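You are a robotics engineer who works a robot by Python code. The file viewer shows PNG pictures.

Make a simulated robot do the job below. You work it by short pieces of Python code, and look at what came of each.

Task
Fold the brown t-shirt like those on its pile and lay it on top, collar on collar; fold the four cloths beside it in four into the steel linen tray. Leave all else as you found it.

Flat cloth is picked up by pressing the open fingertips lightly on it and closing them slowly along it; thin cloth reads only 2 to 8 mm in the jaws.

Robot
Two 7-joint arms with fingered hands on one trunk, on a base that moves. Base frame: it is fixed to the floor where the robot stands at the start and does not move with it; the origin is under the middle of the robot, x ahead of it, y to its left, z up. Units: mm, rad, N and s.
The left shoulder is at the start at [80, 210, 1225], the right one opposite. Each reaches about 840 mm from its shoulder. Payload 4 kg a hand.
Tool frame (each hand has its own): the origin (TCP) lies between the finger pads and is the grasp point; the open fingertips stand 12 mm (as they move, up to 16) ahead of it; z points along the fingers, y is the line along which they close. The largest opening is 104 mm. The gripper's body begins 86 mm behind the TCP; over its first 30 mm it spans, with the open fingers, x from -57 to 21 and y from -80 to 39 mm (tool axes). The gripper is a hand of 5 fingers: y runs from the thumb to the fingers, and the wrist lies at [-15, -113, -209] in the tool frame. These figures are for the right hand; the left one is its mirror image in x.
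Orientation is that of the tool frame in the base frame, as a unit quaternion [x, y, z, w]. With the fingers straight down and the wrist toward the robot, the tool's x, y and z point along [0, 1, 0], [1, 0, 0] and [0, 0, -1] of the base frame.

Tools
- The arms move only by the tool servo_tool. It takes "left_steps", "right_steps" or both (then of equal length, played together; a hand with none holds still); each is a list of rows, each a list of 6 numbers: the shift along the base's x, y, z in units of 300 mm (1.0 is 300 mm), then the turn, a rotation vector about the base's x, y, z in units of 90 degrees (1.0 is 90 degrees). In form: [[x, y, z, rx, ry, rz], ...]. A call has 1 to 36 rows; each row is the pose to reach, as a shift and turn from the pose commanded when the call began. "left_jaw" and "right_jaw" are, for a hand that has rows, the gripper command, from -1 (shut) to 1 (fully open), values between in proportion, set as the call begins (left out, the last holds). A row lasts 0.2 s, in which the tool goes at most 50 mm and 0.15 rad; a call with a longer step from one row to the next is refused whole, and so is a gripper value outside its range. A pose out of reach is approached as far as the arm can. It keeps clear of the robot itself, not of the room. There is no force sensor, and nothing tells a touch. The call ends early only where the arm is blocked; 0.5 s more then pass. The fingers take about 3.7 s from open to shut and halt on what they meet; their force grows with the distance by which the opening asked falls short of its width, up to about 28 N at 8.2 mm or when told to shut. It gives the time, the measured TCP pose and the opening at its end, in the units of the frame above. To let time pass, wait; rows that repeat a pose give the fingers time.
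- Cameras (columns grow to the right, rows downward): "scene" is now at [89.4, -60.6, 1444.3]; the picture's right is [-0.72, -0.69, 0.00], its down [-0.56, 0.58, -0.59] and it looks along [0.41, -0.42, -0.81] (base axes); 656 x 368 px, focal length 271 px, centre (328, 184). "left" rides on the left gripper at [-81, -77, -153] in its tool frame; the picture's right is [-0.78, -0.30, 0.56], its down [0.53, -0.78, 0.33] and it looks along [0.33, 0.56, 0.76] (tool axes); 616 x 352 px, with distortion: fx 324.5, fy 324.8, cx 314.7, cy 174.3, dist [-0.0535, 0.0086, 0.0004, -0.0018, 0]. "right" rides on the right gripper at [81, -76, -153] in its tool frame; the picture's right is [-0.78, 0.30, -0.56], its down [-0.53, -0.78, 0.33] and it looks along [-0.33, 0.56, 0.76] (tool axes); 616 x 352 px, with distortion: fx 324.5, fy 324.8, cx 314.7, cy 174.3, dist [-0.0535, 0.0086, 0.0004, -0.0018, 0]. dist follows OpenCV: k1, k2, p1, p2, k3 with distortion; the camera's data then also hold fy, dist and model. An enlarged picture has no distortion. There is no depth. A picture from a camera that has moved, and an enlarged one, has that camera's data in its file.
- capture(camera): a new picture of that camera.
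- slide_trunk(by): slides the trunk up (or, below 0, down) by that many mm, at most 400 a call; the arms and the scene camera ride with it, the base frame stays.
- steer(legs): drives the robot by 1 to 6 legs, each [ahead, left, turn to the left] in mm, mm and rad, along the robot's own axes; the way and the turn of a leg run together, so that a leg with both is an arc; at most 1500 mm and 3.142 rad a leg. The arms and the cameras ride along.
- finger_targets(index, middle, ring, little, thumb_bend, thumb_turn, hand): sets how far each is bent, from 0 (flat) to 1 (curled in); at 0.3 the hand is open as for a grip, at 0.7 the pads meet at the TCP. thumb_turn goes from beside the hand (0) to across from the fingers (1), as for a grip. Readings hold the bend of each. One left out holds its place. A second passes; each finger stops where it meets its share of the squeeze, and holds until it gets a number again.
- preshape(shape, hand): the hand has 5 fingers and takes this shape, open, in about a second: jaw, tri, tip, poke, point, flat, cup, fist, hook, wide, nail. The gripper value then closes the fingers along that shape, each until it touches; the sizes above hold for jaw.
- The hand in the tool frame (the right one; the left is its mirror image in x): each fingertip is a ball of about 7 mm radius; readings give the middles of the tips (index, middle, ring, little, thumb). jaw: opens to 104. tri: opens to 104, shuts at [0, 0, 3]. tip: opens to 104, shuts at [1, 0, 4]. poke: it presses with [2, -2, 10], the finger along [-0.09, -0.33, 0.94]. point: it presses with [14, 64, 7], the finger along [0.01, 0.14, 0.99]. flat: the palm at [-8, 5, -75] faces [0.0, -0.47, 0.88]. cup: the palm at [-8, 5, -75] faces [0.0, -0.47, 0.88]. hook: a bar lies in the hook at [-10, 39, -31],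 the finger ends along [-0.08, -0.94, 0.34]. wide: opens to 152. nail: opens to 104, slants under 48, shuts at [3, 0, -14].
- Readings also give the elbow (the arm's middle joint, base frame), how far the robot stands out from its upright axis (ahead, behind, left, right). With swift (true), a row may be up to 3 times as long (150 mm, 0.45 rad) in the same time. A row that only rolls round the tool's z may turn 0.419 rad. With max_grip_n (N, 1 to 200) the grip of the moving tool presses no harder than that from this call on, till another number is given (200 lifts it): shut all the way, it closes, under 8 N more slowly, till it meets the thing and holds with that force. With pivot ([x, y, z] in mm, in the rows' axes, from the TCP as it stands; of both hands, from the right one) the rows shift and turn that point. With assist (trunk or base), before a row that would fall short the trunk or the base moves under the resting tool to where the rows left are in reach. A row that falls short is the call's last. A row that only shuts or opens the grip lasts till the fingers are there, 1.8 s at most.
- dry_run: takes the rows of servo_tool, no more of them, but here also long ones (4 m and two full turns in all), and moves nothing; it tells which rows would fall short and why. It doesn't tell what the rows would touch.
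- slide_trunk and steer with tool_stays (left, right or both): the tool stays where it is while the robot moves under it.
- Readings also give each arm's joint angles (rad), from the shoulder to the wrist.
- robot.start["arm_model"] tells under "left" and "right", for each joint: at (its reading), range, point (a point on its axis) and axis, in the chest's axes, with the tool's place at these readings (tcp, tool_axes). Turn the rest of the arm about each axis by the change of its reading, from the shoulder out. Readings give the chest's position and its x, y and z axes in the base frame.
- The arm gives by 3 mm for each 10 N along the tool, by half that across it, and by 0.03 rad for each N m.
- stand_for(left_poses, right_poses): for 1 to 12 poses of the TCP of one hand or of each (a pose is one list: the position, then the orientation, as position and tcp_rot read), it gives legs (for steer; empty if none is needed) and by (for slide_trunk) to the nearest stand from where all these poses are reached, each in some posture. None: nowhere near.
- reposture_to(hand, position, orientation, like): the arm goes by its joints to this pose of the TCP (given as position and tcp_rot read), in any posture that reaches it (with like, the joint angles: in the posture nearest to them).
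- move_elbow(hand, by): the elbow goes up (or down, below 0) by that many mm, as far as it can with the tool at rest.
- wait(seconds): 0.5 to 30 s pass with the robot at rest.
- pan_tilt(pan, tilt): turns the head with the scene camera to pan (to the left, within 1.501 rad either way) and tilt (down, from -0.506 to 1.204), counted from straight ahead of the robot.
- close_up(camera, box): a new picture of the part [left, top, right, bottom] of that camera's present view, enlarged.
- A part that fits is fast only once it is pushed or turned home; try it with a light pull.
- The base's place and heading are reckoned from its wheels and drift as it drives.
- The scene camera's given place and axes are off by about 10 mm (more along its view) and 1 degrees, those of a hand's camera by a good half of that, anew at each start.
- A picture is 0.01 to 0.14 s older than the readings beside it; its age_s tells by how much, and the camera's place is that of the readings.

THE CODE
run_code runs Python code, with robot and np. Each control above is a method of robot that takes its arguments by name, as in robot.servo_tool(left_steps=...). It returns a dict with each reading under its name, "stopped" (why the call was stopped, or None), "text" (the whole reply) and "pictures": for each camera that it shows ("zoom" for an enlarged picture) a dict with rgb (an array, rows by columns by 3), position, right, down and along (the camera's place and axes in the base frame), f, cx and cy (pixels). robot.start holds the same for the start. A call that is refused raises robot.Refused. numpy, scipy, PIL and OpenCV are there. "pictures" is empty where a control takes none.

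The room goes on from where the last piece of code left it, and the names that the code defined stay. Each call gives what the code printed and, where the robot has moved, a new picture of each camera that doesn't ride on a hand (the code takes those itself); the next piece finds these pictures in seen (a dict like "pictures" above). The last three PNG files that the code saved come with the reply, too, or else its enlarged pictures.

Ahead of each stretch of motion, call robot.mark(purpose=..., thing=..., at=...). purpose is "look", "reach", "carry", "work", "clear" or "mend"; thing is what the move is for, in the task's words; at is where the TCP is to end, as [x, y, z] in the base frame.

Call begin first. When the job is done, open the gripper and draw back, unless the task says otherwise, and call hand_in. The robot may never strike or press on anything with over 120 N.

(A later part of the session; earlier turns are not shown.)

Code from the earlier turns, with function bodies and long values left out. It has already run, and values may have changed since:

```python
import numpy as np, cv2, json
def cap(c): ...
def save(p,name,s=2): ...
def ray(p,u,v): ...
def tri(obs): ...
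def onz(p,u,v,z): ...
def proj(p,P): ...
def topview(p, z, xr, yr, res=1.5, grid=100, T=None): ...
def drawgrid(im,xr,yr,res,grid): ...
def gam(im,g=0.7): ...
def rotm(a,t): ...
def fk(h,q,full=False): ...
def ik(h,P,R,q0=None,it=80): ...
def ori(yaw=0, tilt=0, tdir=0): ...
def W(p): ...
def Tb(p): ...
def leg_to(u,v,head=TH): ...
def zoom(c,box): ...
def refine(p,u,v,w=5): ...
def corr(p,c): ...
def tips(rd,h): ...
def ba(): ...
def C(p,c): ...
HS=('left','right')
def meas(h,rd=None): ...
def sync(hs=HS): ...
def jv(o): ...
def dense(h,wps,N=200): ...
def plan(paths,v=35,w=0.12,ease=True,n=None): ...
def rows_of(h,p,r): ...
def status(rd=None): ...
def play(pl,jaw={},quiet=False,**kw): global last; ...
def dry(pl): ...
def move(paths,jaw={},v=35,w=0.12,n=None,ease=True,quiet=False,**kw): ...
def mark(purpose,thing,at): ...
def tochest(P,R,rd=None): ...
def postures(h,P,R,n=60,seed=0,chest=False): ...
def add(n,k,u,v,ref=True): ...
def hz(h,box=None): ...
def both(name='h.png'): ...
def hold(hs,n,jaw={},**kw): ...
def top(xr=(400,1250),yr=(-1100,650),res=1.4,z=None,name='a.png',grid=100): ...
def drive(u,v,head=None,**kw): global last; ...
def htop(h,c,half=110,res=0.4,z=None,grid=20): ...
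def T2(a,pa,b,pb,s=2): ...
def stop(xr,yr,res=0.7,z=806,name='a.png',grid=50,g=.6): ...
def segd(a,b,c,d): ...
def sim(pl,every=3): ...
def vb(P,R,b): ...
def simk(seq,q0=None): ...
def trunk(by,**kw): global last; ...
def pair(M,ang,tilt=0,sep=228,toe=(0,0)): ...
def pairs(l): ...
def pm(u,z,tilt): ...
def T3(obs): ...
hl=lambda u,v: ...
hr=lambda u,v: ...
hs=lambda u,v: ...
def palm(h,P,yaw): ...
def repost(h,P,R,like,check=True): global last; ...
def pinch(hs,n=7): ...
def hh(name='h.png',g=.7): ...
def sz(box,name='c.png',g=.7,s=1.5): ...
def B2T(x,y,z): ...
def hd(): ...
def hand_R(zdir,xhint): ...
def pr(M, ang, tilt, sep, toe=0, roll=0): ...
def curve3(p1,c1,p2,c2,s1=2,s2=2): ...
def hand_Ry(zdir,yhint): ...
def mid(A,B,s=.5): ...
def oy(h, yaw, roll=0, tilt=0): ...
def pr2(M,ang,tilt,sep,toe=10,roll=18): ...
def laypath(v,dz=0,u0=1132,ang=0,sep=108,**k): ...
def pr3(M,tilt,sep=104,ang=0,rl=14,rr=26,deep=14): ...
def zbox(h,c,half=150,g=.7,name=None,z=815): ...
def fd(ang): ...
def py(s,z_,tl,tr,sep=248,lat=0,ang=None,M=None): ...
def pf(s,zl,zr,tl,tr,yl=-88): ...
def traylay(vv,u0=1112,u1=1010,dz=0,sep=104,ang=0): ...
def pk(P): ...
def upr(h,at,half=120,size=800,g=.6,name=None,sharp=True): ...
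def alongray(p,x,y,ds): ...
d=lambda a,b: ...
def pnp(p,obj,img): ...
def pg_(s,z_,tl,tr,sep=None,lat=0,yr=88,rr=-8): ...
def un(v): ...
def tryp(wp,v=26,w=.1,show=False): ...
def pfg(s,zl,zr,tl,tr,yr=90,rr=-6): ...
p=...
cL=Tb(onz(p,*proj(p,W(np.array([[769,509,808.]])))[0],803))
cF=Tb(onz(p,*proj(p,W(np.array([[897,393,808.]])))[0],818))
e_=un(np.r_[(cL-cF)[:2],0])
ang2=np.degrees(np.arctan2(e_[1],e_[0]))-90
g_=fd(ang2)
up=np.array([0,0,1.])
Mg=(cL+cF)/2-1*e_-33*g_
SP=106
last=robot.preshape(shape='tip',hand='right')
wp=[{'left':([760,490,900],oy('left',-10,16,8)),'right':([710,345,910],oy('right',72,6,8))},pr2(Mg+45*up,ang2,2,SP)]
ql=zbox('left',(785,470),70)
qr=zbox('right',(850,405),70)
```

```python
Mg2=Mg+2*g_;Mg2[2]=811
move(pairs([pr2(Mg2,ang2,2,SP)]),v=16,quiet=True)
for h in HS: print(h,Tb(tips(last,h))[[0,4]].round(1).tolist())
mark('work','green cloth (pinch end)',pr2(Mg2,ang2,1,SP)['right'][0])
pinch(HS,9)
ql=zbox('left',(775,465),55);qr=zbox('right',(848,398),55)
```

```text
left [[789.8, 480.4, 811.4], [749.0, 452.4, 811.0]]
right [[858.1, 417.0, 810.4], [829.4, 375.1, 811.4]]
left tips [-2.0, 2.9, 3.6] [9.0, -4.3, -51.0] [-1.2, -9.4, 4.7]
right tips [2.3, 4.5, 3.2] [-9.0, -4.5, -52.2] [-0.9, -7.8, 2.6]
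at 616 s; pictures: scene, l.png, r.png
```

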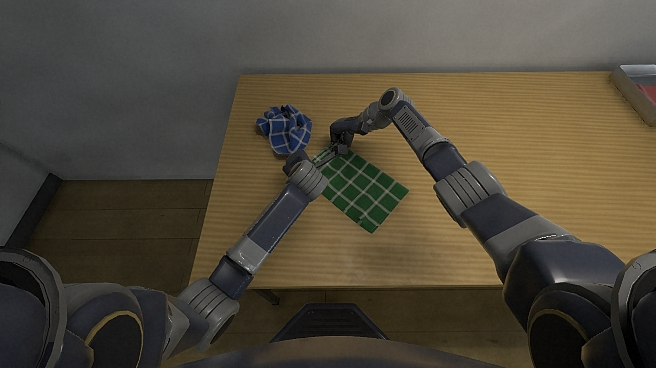

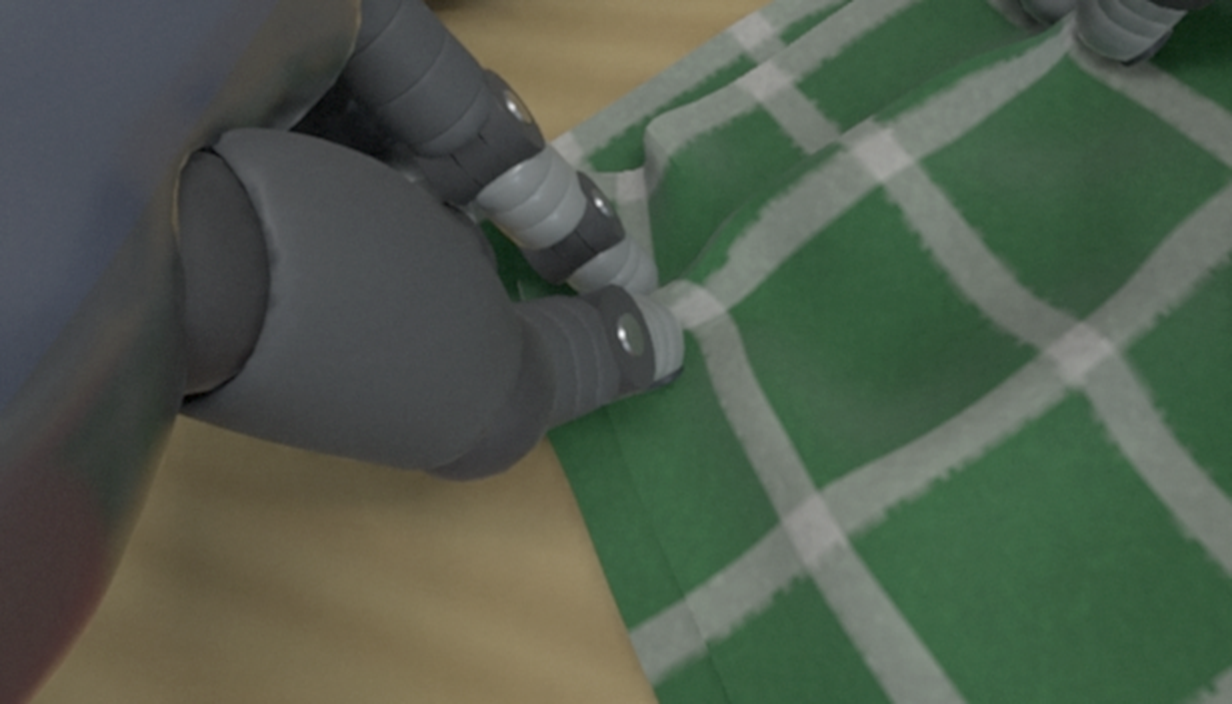

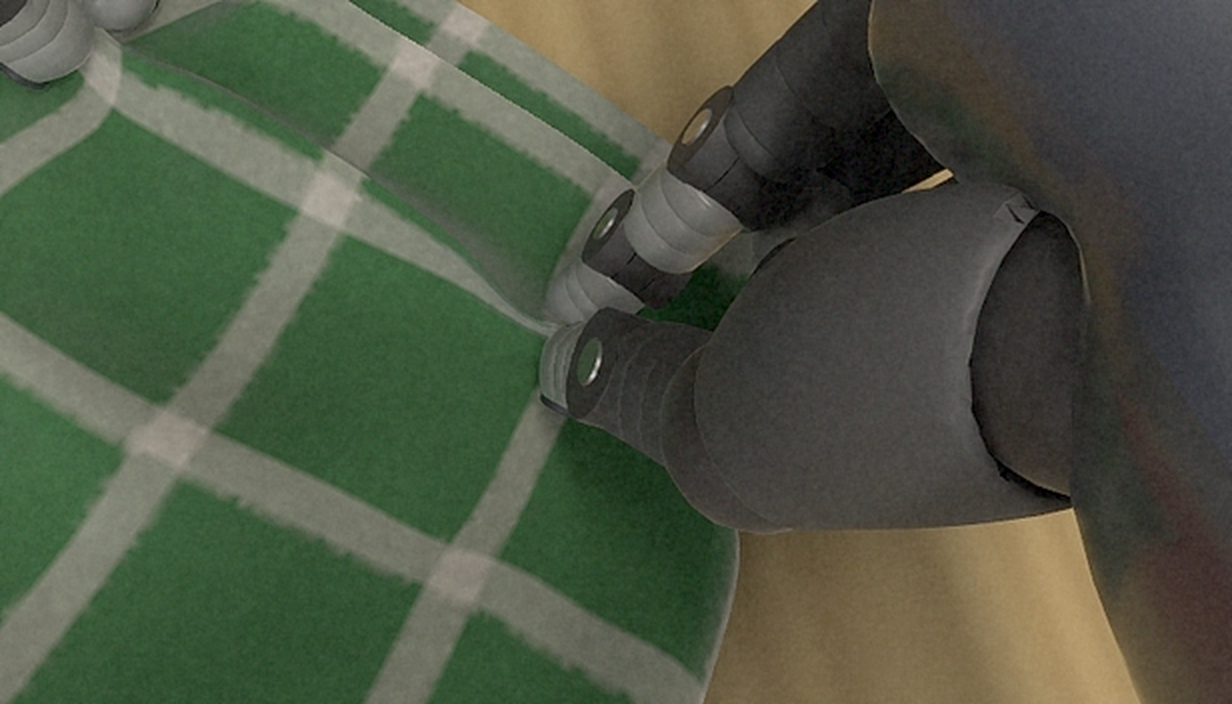

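```python
def ge(P): P=np.array(P);return ((P-Mg)@g_).round(1),((P-Mg)@e_).round(1),P[2].round(1)
print('bottom edge',[ge(Tb(onz(ql,x/2,y/2,803))) for x,y in ((553,138),(735,28))],[ge(Tb(onz(qr,x/2,y/2,803))) for x,y in ((470,5),(668,140))])
print('top edge',[ge(Tb(onz(ql,x/2,y/2,807))) for x,y in ((755,68),(850,3))],[ge(Tb(onz(qr,x/2,y/2,807))) for x,y in ((425,48),(632,182))])
print('stripe1',ge(T3([(ql,878/2,152/2),(qr,330/2,198/2)])[0]),'stripe2',ge(T3([(ql,1080/2,348/2),(qr,168/2,440/2)])[0]),'edge x',ge(T3([(ql,768/2,78/2),(qr,412/2,62/2)])[0]),'bot x',ge(T3([(ql,752/2,35/2),(qr,460/2,25/2)])[0]))
ps=sz([290,130,430,245],s=2,g=.6)
```

```text
bottom edge [(np.float64(45.0), np.float64(48.4), np.float64(803.0)), (np.float64(44.6), np.float64(4.1), np.float64(803.0))] [(np.float64(50.4), np.float64(3.4), np.float64(803.0)), (np.float64(48.4), np.float64(-45.0), np.float64(803.0))]
top edge [(np.float64(30.2), np.float64(6.9), np.float64(807.0)), (np.float64(31.6), np.float64(-16.2), np.float64(807.0))] [(np.float64(33.3), np.float64(3.6), np.float64(807.0)), (np.float64(32.8), np.float64(-43.2), np.float64(807.0))]
stripe1 (np.float64(-2.2), np.float64(-0.9), np.float64(808.5)) stripe2 (np.float64(-47.8), np.float64(-5.4), np.float64(807.4)) edge x (np.float64(31.5), np.float64(5.0), np.float64(801.4)) bot x (np.float64(43.5), np.float64(2.1), np.float64(802.2))
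at 617 s; pictures: c.png
```

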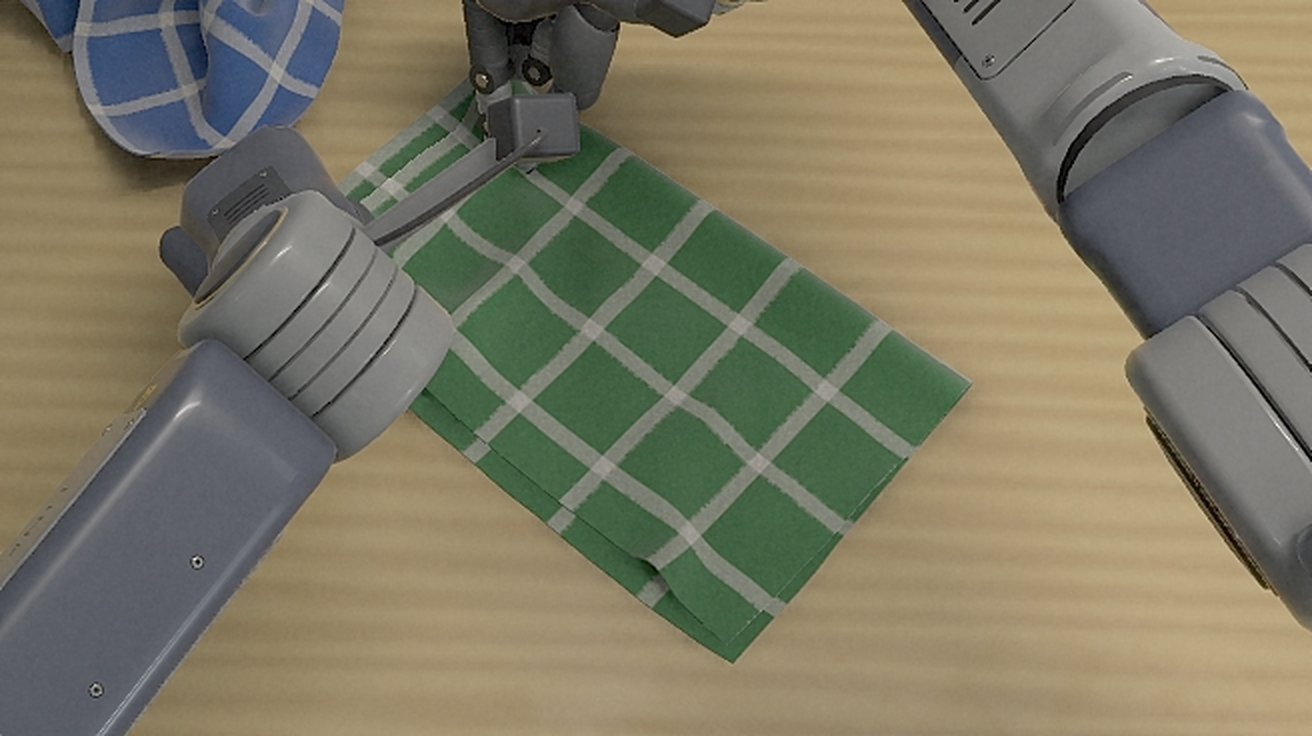

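```python
mark('carry','green cloth',pr2(Mg2+[0,0,40],ang2,6,SP)['right'][0])
move(pairs([pr2(Mg2+40*up-8*g_,ang2,6,SP)]),v=14,quiet=True)
for h in HS: print(h,[last[h+'_fingertips'][i] for i in (0,4)])
ql=zbox('left',(775,465),65);qr=zbox('right',(840,405),65)
ps=sz([290,130,430,245],s=2,g=.6)
```

```text
left [[-2.2, 4.3, 3.9], [-0.9, -9.1, 2.6]]
right [[2.7, 0.3, 3.3], [-2.9, -8.4, 4.2]]
at 618 s; pictures: scene, l.png, r.png, c.png
```

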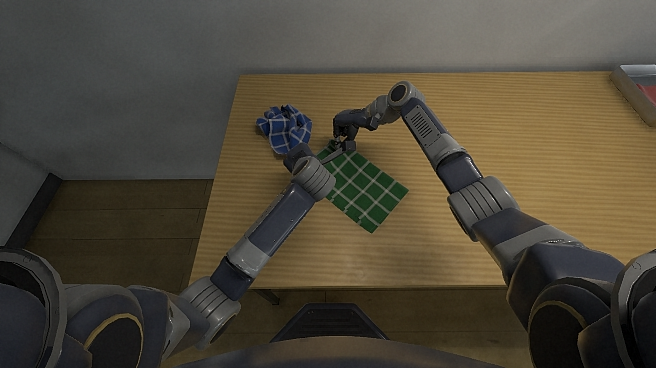

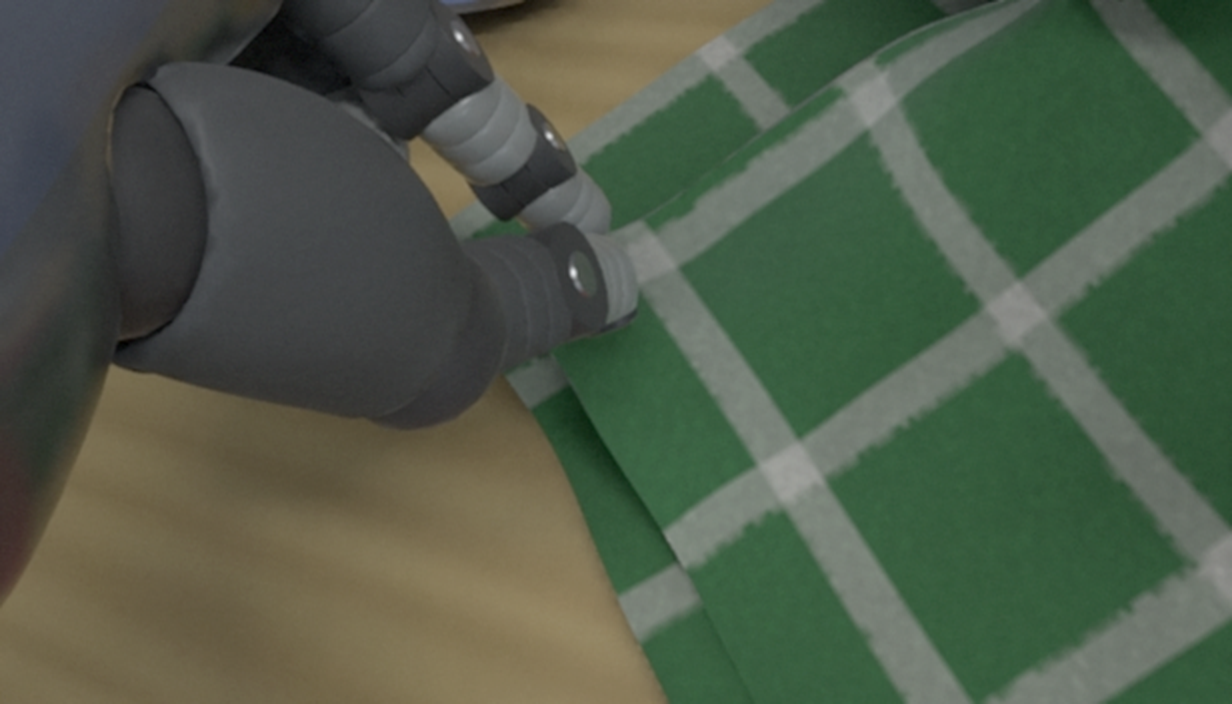

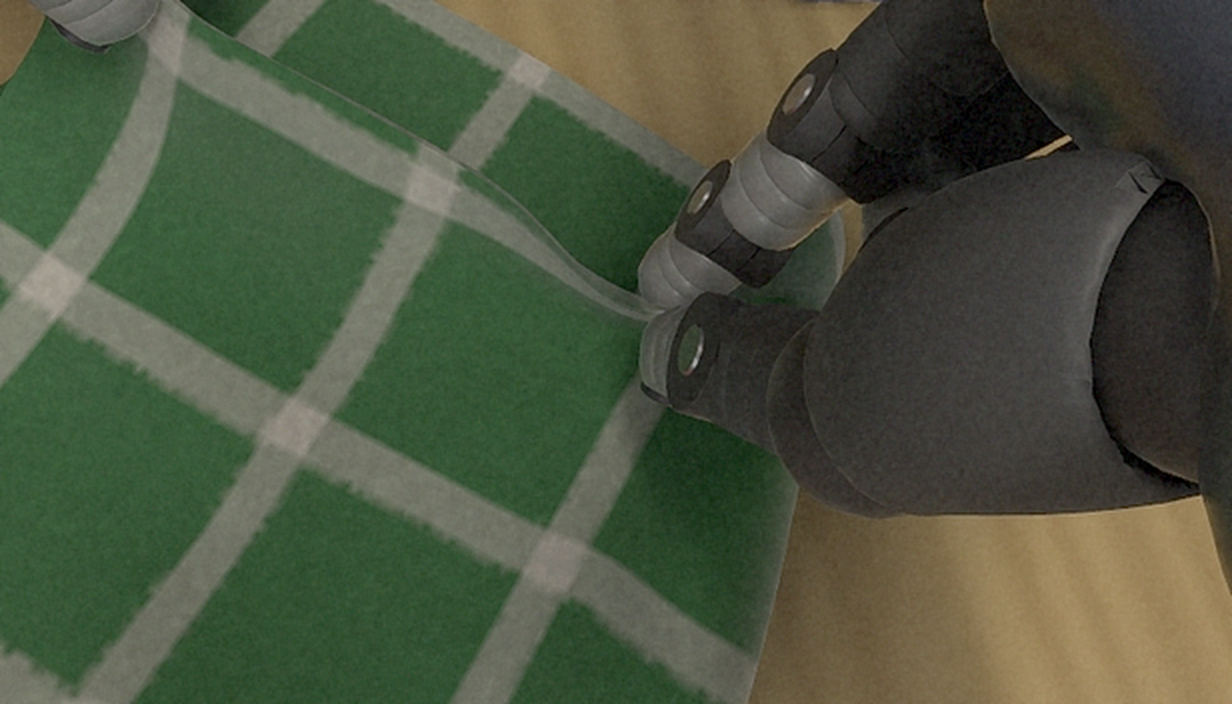

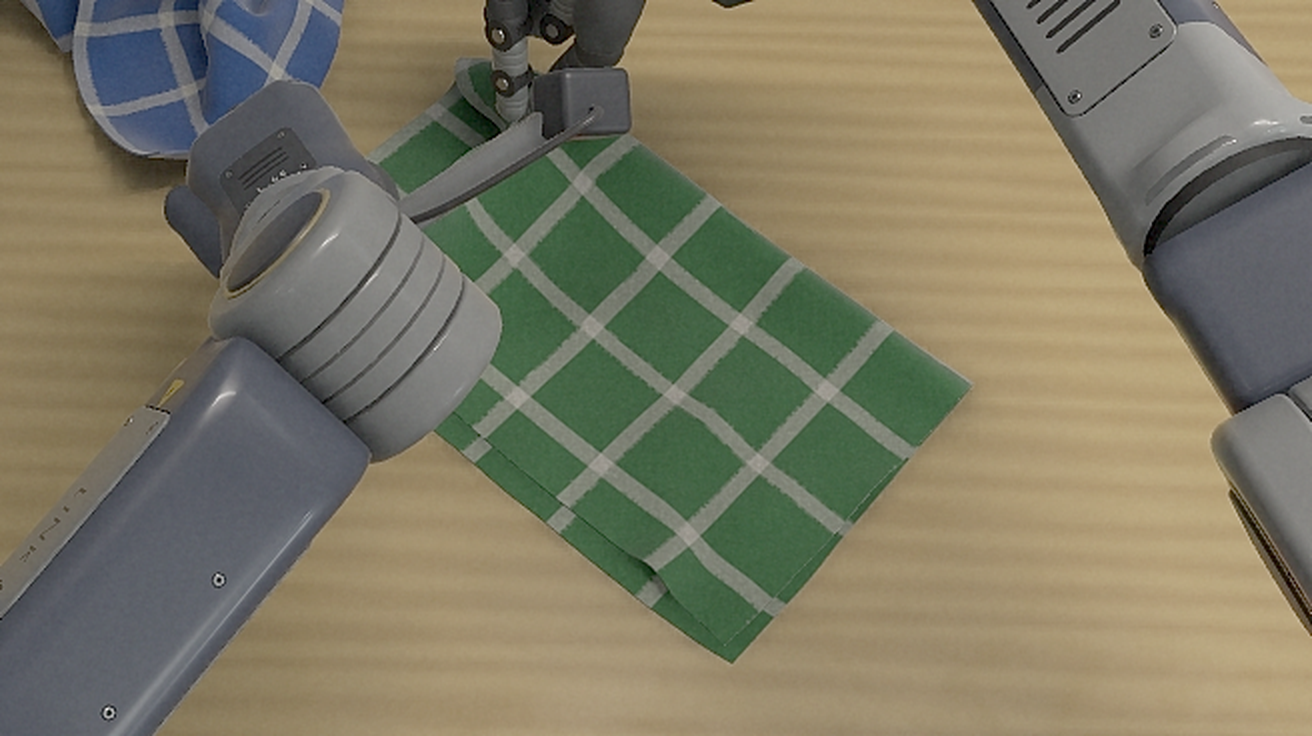

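```python
mark('mend','green cloth (pinch end again)',pr2(Mg2,ang2,1,SP)['right'][0])
M3=Mg+4*g_;M3[2]=828
move(pairs([pr2(M3,ang2,1,SP)]),v=12,quiet=True)
hold(HS,8,{'left':46,'right':46},quiet=True)
for h in HS:
    t=Tb(tips(last,h));print(h,[ge(t[i]) for i in (0,4)])
ql=zbox('left',(785,470),65);qr=zbox('right',(845,410),65)
```

```text
left [(np.float64(32.8), np.float64(48.3), np.float64(828.4)), (np.float64(-28.1), np.float64(58.6), np.float64(828.3))]
right [(np.float64(35.5), np.float64(-43.7), np.float64(826.5)), (np.float64(-23.8), np.float64(-54.5), np.float64(826.8))]
at 622 s; pictures: scene, l.png, r.png
```

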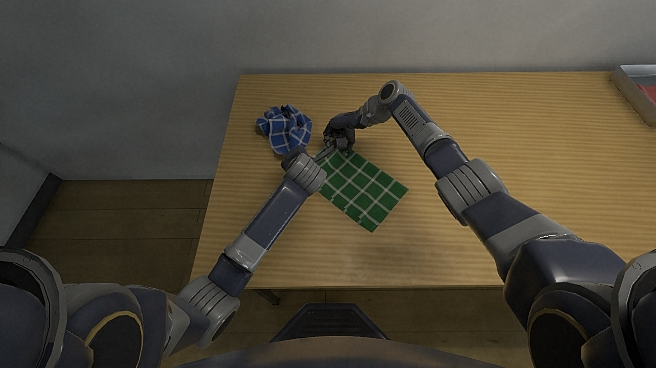

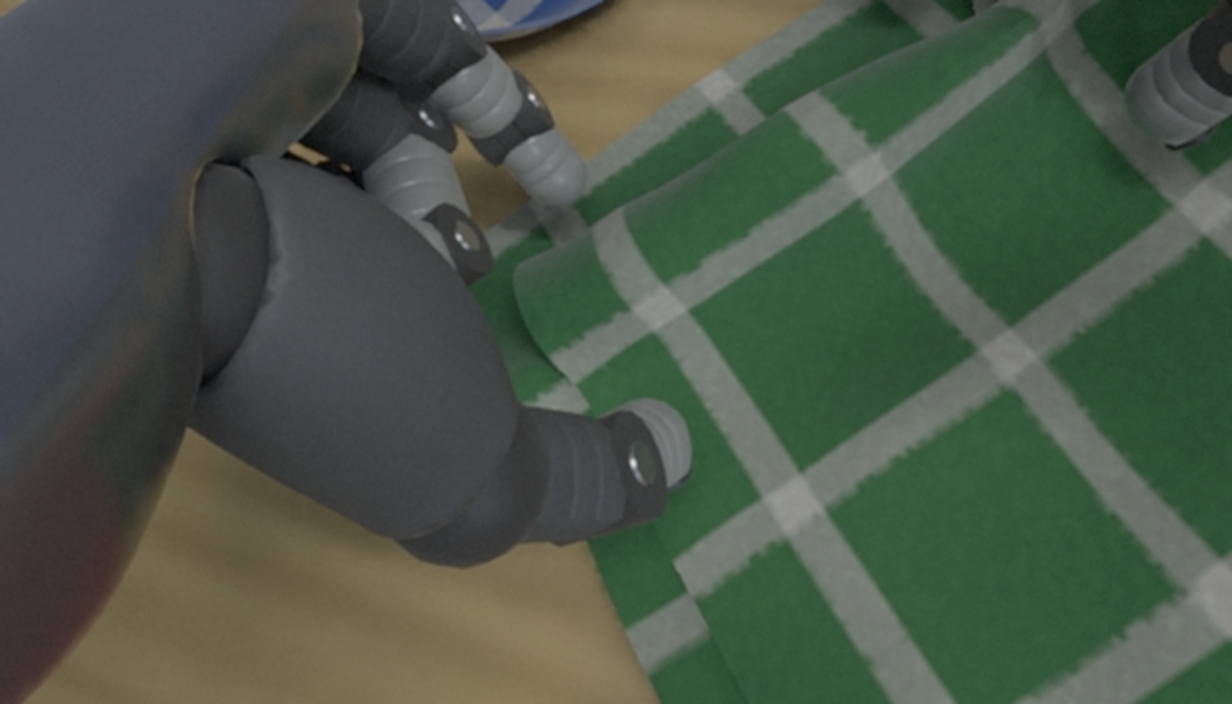

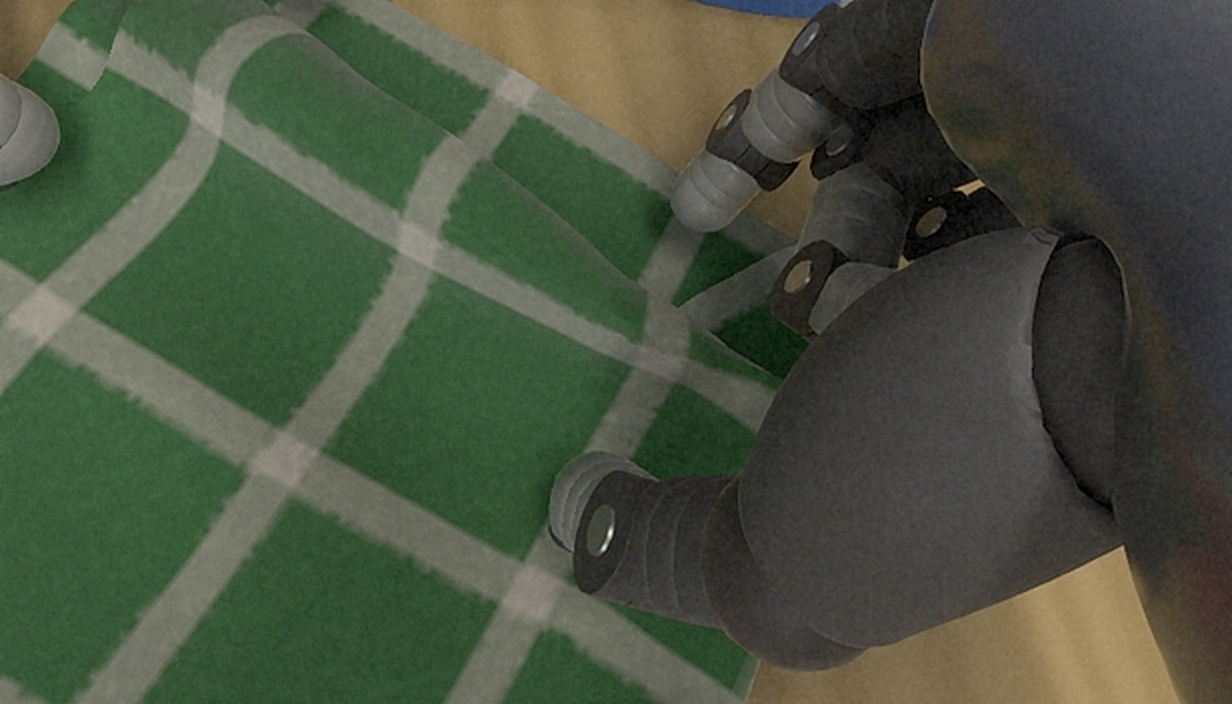

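```python
print('roll outer',[ge(Tb(onz(ql,x/2,y/2,818))) for x,y in ((525,262),(620,212),(800,98))],[ge(Tb(onz(qr,x/2,y/2,812))) for x,y in ((460,138),(640,285))])
print('stripe1',ge(T3([(ql,862/2,175/2),(qr,420/2,245/2)])[0]),ge(T3([(ql,660/2,308/2),(qr,207/2,115/2)])[0]),'stripe2',ge(T3([(ql,1012/2,355/2),(qr,283/2,462/2)])[0]),'bot x',ge(T3([(ql,715/2,88/2),(qr,515/2,90/2)])[0]))
print('crest',ge(T3([(ql,800/2,100/2),(qr,455/2,145/2)])[0]),ge(T3([(ql,612/2,225/2),(qr,275/2,25/2)])[0]))
def MM(g,z): M=Mg+g*g_;M[2]=z;return M
pl,ok=tryp([pr2(MM(11,813),ang2,1,SP),pr2(MM(8,845),ang2,20,SP),pr2(MM(6,850),ang2,48,SP),pr2(MM(14,832),ang2,48,SP)],show=True)
```

```text
roll outer [(np.float64(24.3), np.float64(63.0), np.float64(818.0)), (np.float64(22.4), np.float64(40.1), np.float64(818.0)), (np.float64(23.1), np.float64(-5.6), np.float64(818.0))] [(np.float64(26.2), np.float64(4.1), np.float64(812.0)), (np.float64(20.2), np.float64(-42.6), np.float64(812.0))]
stripe1 (np.float64(-0.6), np.float64(-4.7), np.float64(819.3)) (np.float64(0.4), np.float64(43.4), np.float64(813.9)) stripe2 (np.float64(-41.7), np.float64(-7.4), np.float64(807.6)) bot x (np.float64(49.6), np.float64(4.2), np.float64(800.5))
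crest (np.float64(13.0), np.float64(-1.1), np.float64(833.6)) (np.float64(19.0), np.float64(43.1), np.float64(822.3))
12 every row is in reach
0  l [777. 471. 817.] e0/0.00 elb[ 147.  225. -292.] q4 1.43 q6 -1.17 | r [852. 396. 817.] e0/0.00 elb[ 319. -229. -179.] q4 0.38 q6 -1.06 | gap 26 4 4
3  l [777. 471. 837.] e0/0.00 elb[ 136.  223. -295.] q4 1.45 q6 -1.19 | r [851. 396. 837.] e0/0.00 elb[ 283. -254. -215.] q4 0.64 q6 -1.02 | gap 26 4 4
6  l [775. 470. 848.] e0/0.00 elb[ 129.  221. -296.] q4 1.37 q6 -1.22 | r [850. 395. 848.] e0/0.00 elb[ 249. -256. -242.] q4 0.72 q6 -1.00 | gap 26 4 4
9  l [774. 469. 850.] e0/0.00 elb[ 135.  219. -295.] q4 1.20 q6 -1.30 | r [849. 394. 850.] e0/0.00 elb[ 237. -245. -252.] q4 0.60 q6 -1.09 | gap 26 4 4
11  l [780. 475. 832.] e0/0.00 elb[ 141.  218. -294.] q4 1.09 q6 -1.30 | r [855. 400. 832.] e0/0.00 elb[ 255. -235. -241.] q4 0.39 q6 -1.13 | gap 26 4 4
at 622 s; pictures: scene
```

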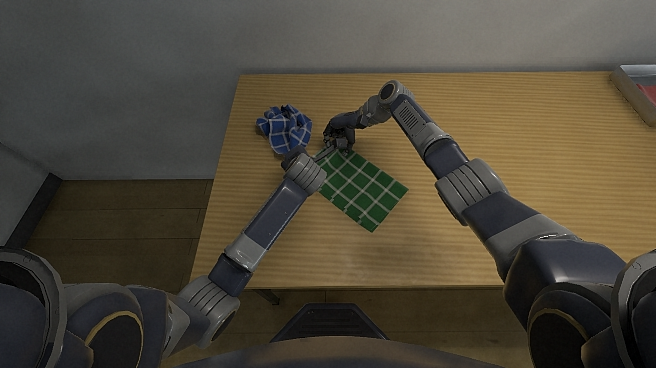

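```python
move(pairs([pr2(MM(11,815),ang2,1,SP)]),v=12,quiet=True)
pinch(HS,9)
pl,ok=tryp([pr2(MM(9,836),ang2,18,SP),pr2(MM(12,840),ang2,46,SP)],v=14,w=.13)
if ok:
    play(pl,quiet=True)
    ql=zbox('left',(785,470),65,z=830);qr=zbox('right',(845,410),65,z=830)
    ps=sz([290,115,400,180],s=2,g=.6)
```

```text
left tips [-0.8, 6.0, 5.7] [9.0, -2.1, -57.9] [-0.3, -8.0, 4.2]
right tips [2.2, 8.2, 5.1] [-9.2, -1.6, -57.8] [-3.7, -3.2, 3.0]
7 every row is in reach
at 629 s; pictures: scene, l.png, r.png, c.png
```

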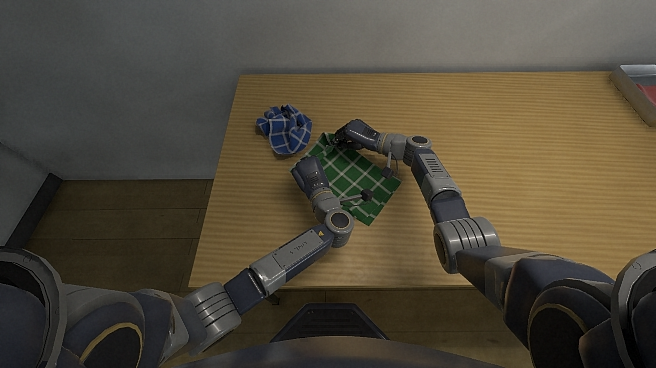

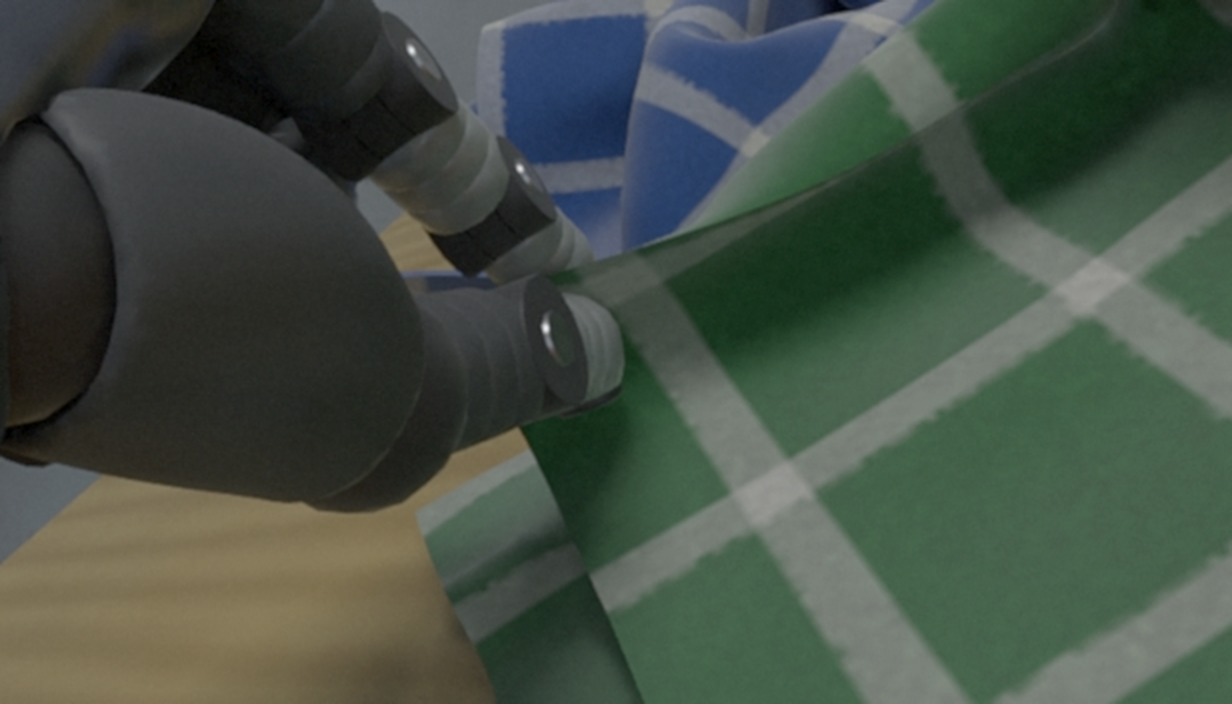

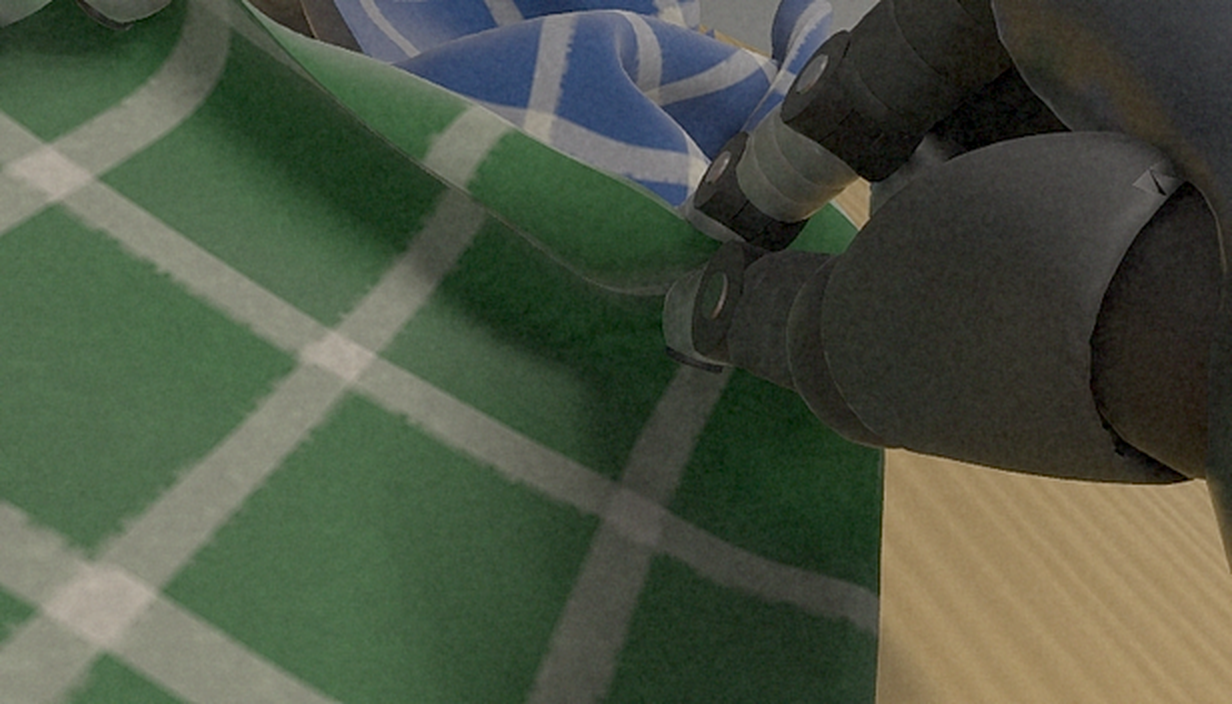

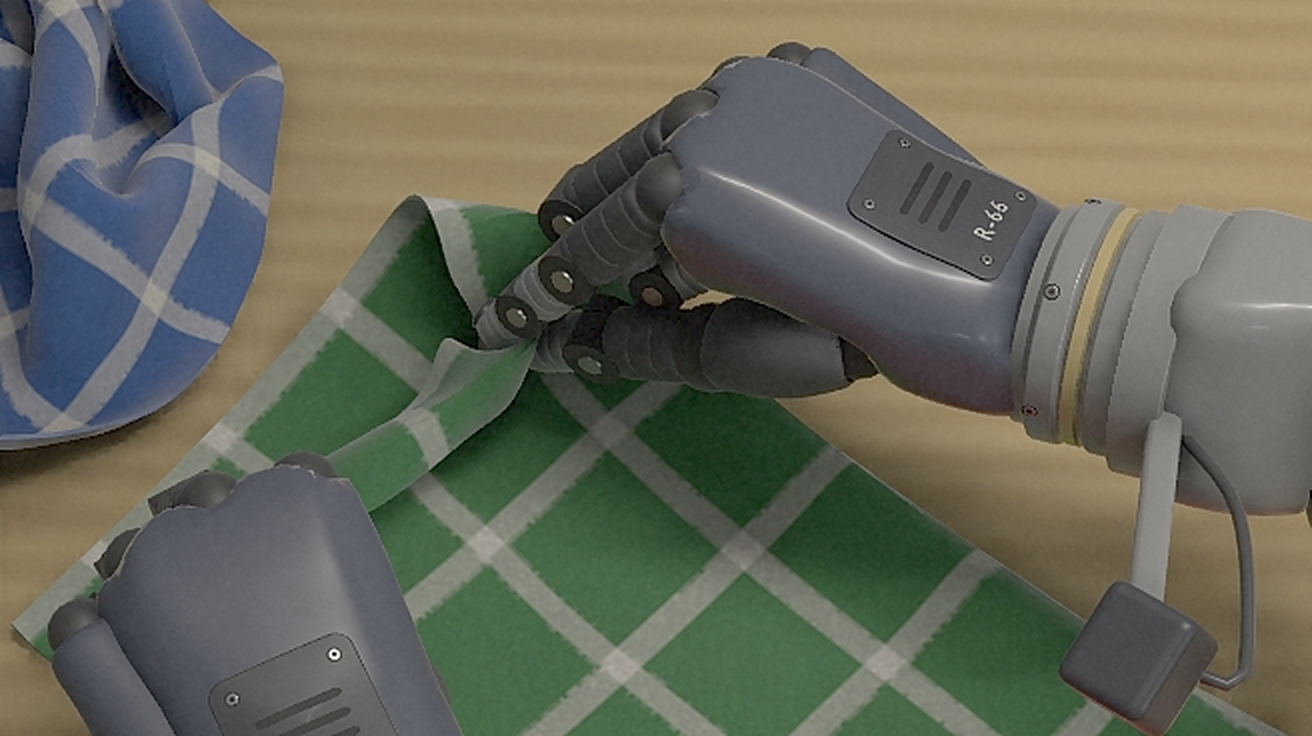

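```python
play(plan(pairs([pr2(MM(17,842),ang2,40,SP)]),n=7,ease=False),{'left':40,'right':40},quiet=True)
for h in HS:
    t=Tb(tips(last,h));print(h,[ge(t[i]) for i in (0,4)])
ql=zbox('left',(790,480),65,z=820);qr=zbox('right',(855,420),65,z=820)
ps=sz([290,115,400,180],s=2,g=.6)
```

```text
left [(np.float64(38.5), np.float64(47.4), np.float64(859.2)), (np.float64(-2.9), np.float64(57.9), np.float64(824.4))]
right [(np.float64(42.6), np.float64(-43.9), np.float64(858.1)), (np.float64(-0.1), np.float64(-54.6), np.float64(825.0))]
at 631 s; pictures: scene, l.png, r.png, c.png
```

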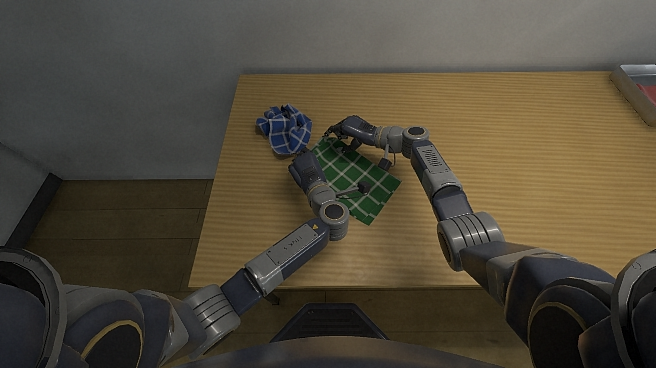

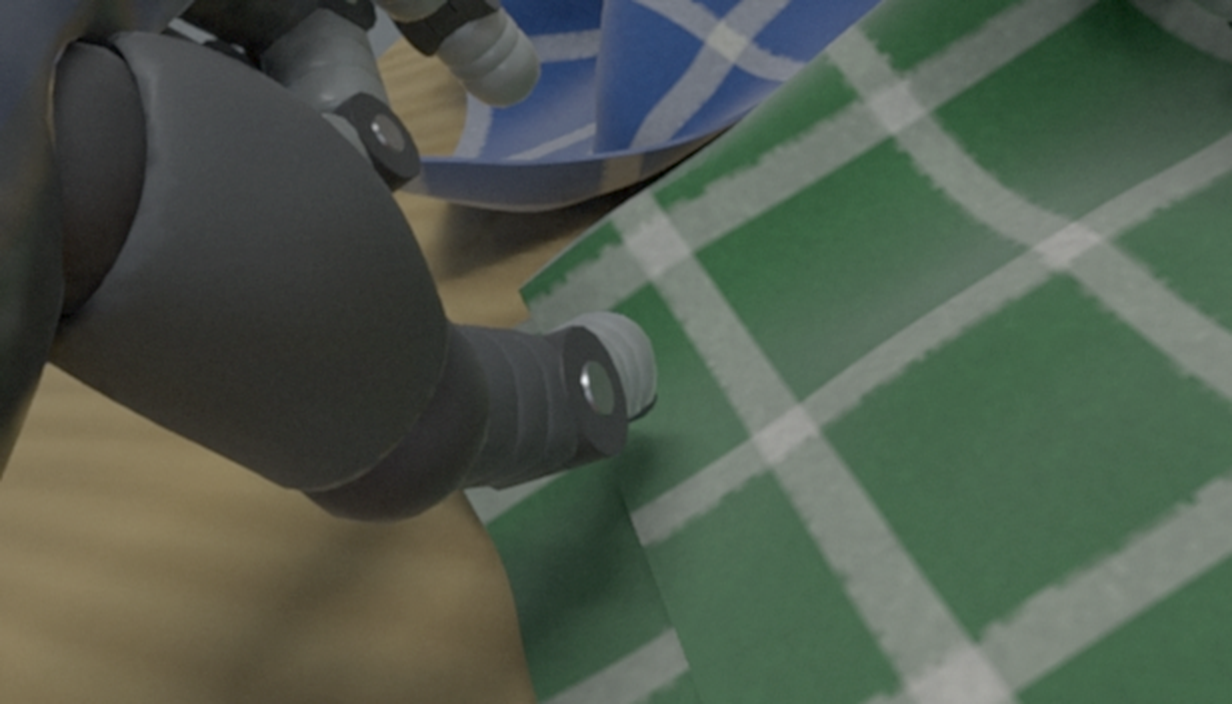

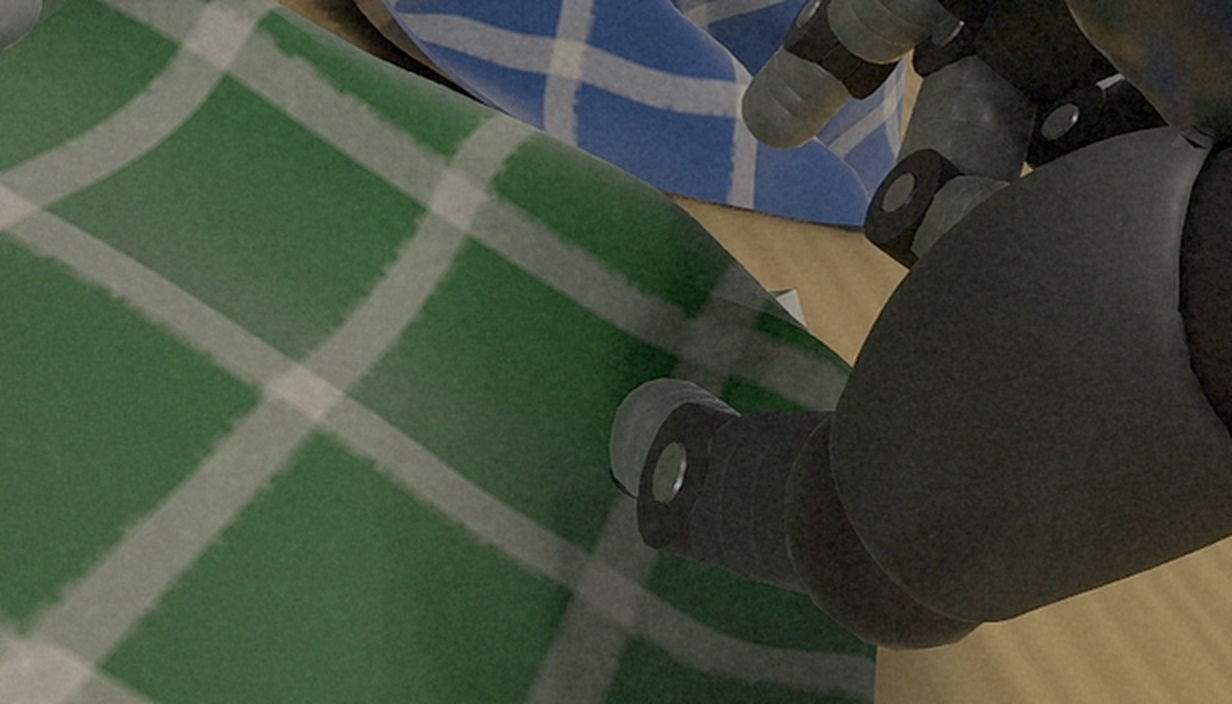

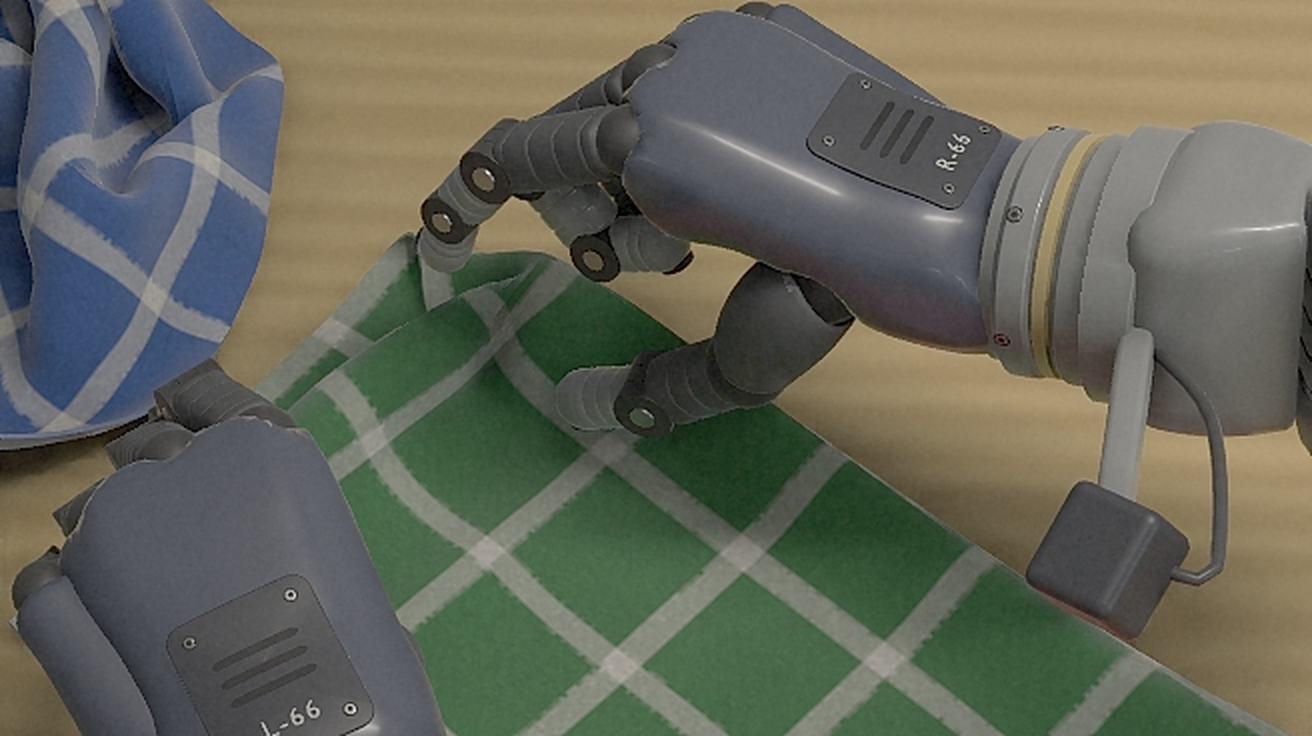

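```python
for nm,xy in {'s2a':(487,550),'s2b':(608,448),'s3a':(620,665),'s3b':(745,550),'s4b':(885,660),'fold3':(843,455),'fold4':(985,555)}.items():
    print(nm,ge(Tb(onz(ps,xy[0]/2,xy[1]/2,806 if nm[0]=='s' else 812))))
print('hand s2',ge(T3([(ql,1070/2,245/2),(qr,302/2,392/2)])[0]),'s3',ge(Tb(onz(qr,45/2,668/2,805))),ge(Tb(onz(ql,960/2,685/2,805))))
print('edges',ge(Tb(onz(ql,688/2,668/2,805))),ge(Tb(onz(ql,536/2,700/2,803))),ge(Tb(onz(qr,876/2,690/2,812))))
p=stop((480,1000),(100,640),0.7,z=806,name='a.png')
```

```text
s2a (np.float64(-10.0), np.float64(-9.0), np.float64(806.0))
s2b (np.float64(-8.9), np.float64(-56.3), np.float64(806.0))
s3a (np.float64(-60.5), np.float64(-8.4), np.float64(806.0))
s3b (np.float64(-58.2), np.float64(-58.4), np.float64(806.0))
s4b (np.float64(-107.7), np.float64(-59.1), np.float64(806.0))
fold3 (np.float64(-57.8), np.float64(-96.7), np.float64(812.0))
fold4 (np.float64(-106.2), np.float64(-99.3), np.float64(812.0))
hand s2 (np.float64(-9.5), np.float64(-10.0), np.float64(806.4)) s3 (np.float64(-55.7), np.float64(-11.2), np.float64(805.0)) (np.float64(-60.2), np.float64(37.6), np.float64(805.0))
edges (np.float64(-38.6), np.float64(63.7), np.float64(805.0)) (np.float64(-27.2), np.float64(84.3), np.float64(803.0)) (np.float64(-3.5), np.float64(-95.7), np.float64(812.0))
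at 631 s; pictures: a.png
```

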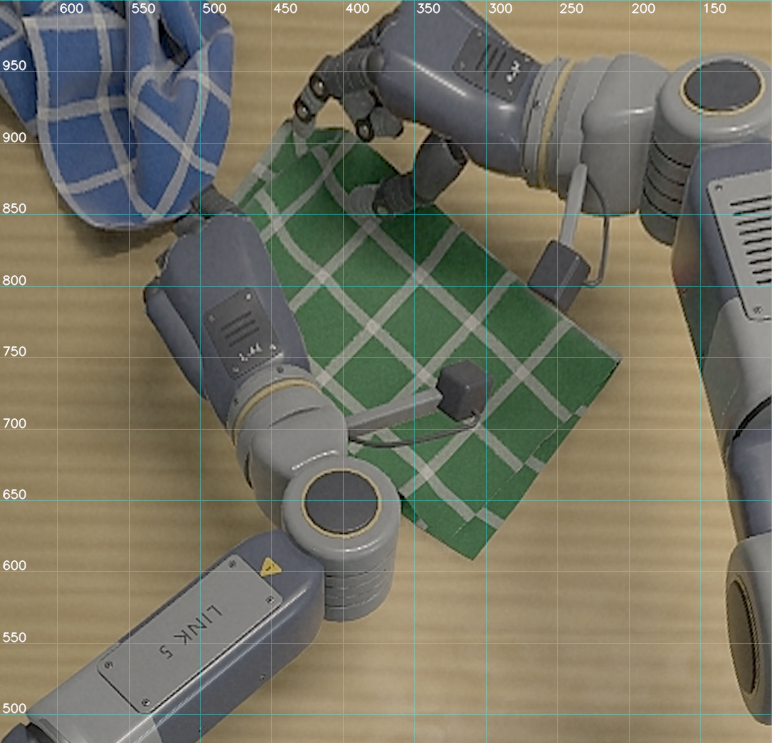

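```python
def GE(g,e,z): M=Mg+g*g_+e*e_;M[2]=z;return M
def two(gl,el,zl,gr,er,zr,ang=50,tl=0,tr=0):
    return {'left':(GE(gl,el,zl),pr2([0,0,0],ang,tl,100)['left'][1]),'right':(GE(gr,er,zr),pr2([0,0,0],ang,tr,100)['right'][1])}
wa=[two(-15,46,856,-15,-58,856,47,24,24),two(-50,38,835,-52,-68,835,50,2,2)]
pl,ok=tryp(wa+[two(-50,38,810,-52,-68,808),two(-72,38,810,-52,-68,808),two(-72,38,900,-60,-68,900,50,15,15)],v=24,show=True)
if ok:
    mark('mend','green cloth (middle of strip)',GE(-52,-68,810))
    move(pairs(wa),{'left':44,'right':44},v=26,w=.14,quiet=True)
    for h in HS:
        t=Tb(tips(last,h));print(h,[ge(t[i]) for i in (0,4)])
    ql=zbox('left',GE(-50,45,0)[:2],80,z=806);qr=zbox('right',GE(-52,-60,0)[:2],80,z=806)
    ps=sz([290,115,440,235],s=2,g=.6)
```

```text
15 every row is in reach
0  l [780. 473. 845.] e0/0.00 elb[ 132.  219. -296.] q4 1.28 q6 -1.23 | r [854. 398. 845.] e0/0.00 elb[ 248. -249. -244.] q4 0.62 q6 -1.02 | gap 26 4 4
3  l [763. 448. 856.] e0/0.00 elb[ 145.  213. -293.] q4 1.42 q6 -1.34 | r [837. 374. 856.] e0/0.00 elb[ 253. -273. -236.] q4 0.80 q6 -1.08 | gap 24 4 4
6  l [747. 422. 843.] e0/0.00 elb[ 158.  207. -290.] q4 1.45 q6 -1.40 | r [821. 345. 843.] e0/0.00 elb[ 275. -282. -214.] q4 0.76 q6 -1.21 | gap 26 4 4
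9  l [730. 404. 810.] e0/0.00 elb[ 153.  206. -291.] q4 1.40 q6 -1.35 | r [819. 343. 808.] e0/0.00 elb[ 295. -267. -200.] q4 0.56 q6 -1.19 | gap 28 4 4
12  l [730. 403. 858.] e0/0.00 elb[ 163.  200. -288.] q4 1.46 q6 -1.51 | r [816. 340. 857.] e0/0.00 elb[ 264. -290. -222.] q4 0.84 q6 -1.23 | gap 27 4 4
14  l [730. 403. 900.] e0/0.00 elb[ 175.  194. -284.] q4 1.53 q6 -1.62 | r [813. 337. 900.] e0/0.00 elb[ 254. -299. -226.] q4 0.99 q6 -1.28 | gap 27 4 4
left [(np.float64(-21.6), np.float64(35.6), np.float64(834.3)), (np.float64(-80.4), np.float64(41.5), np.float64(832.7))]
right [(np.float64(-22.0), np.float64(-55.6), np.float64(834.6)), (np.float64(-78.6), np.float64(-71.3), np.float64(834.2))]
at 633 s; pictures: scene, l.png, r.png, c.png
```

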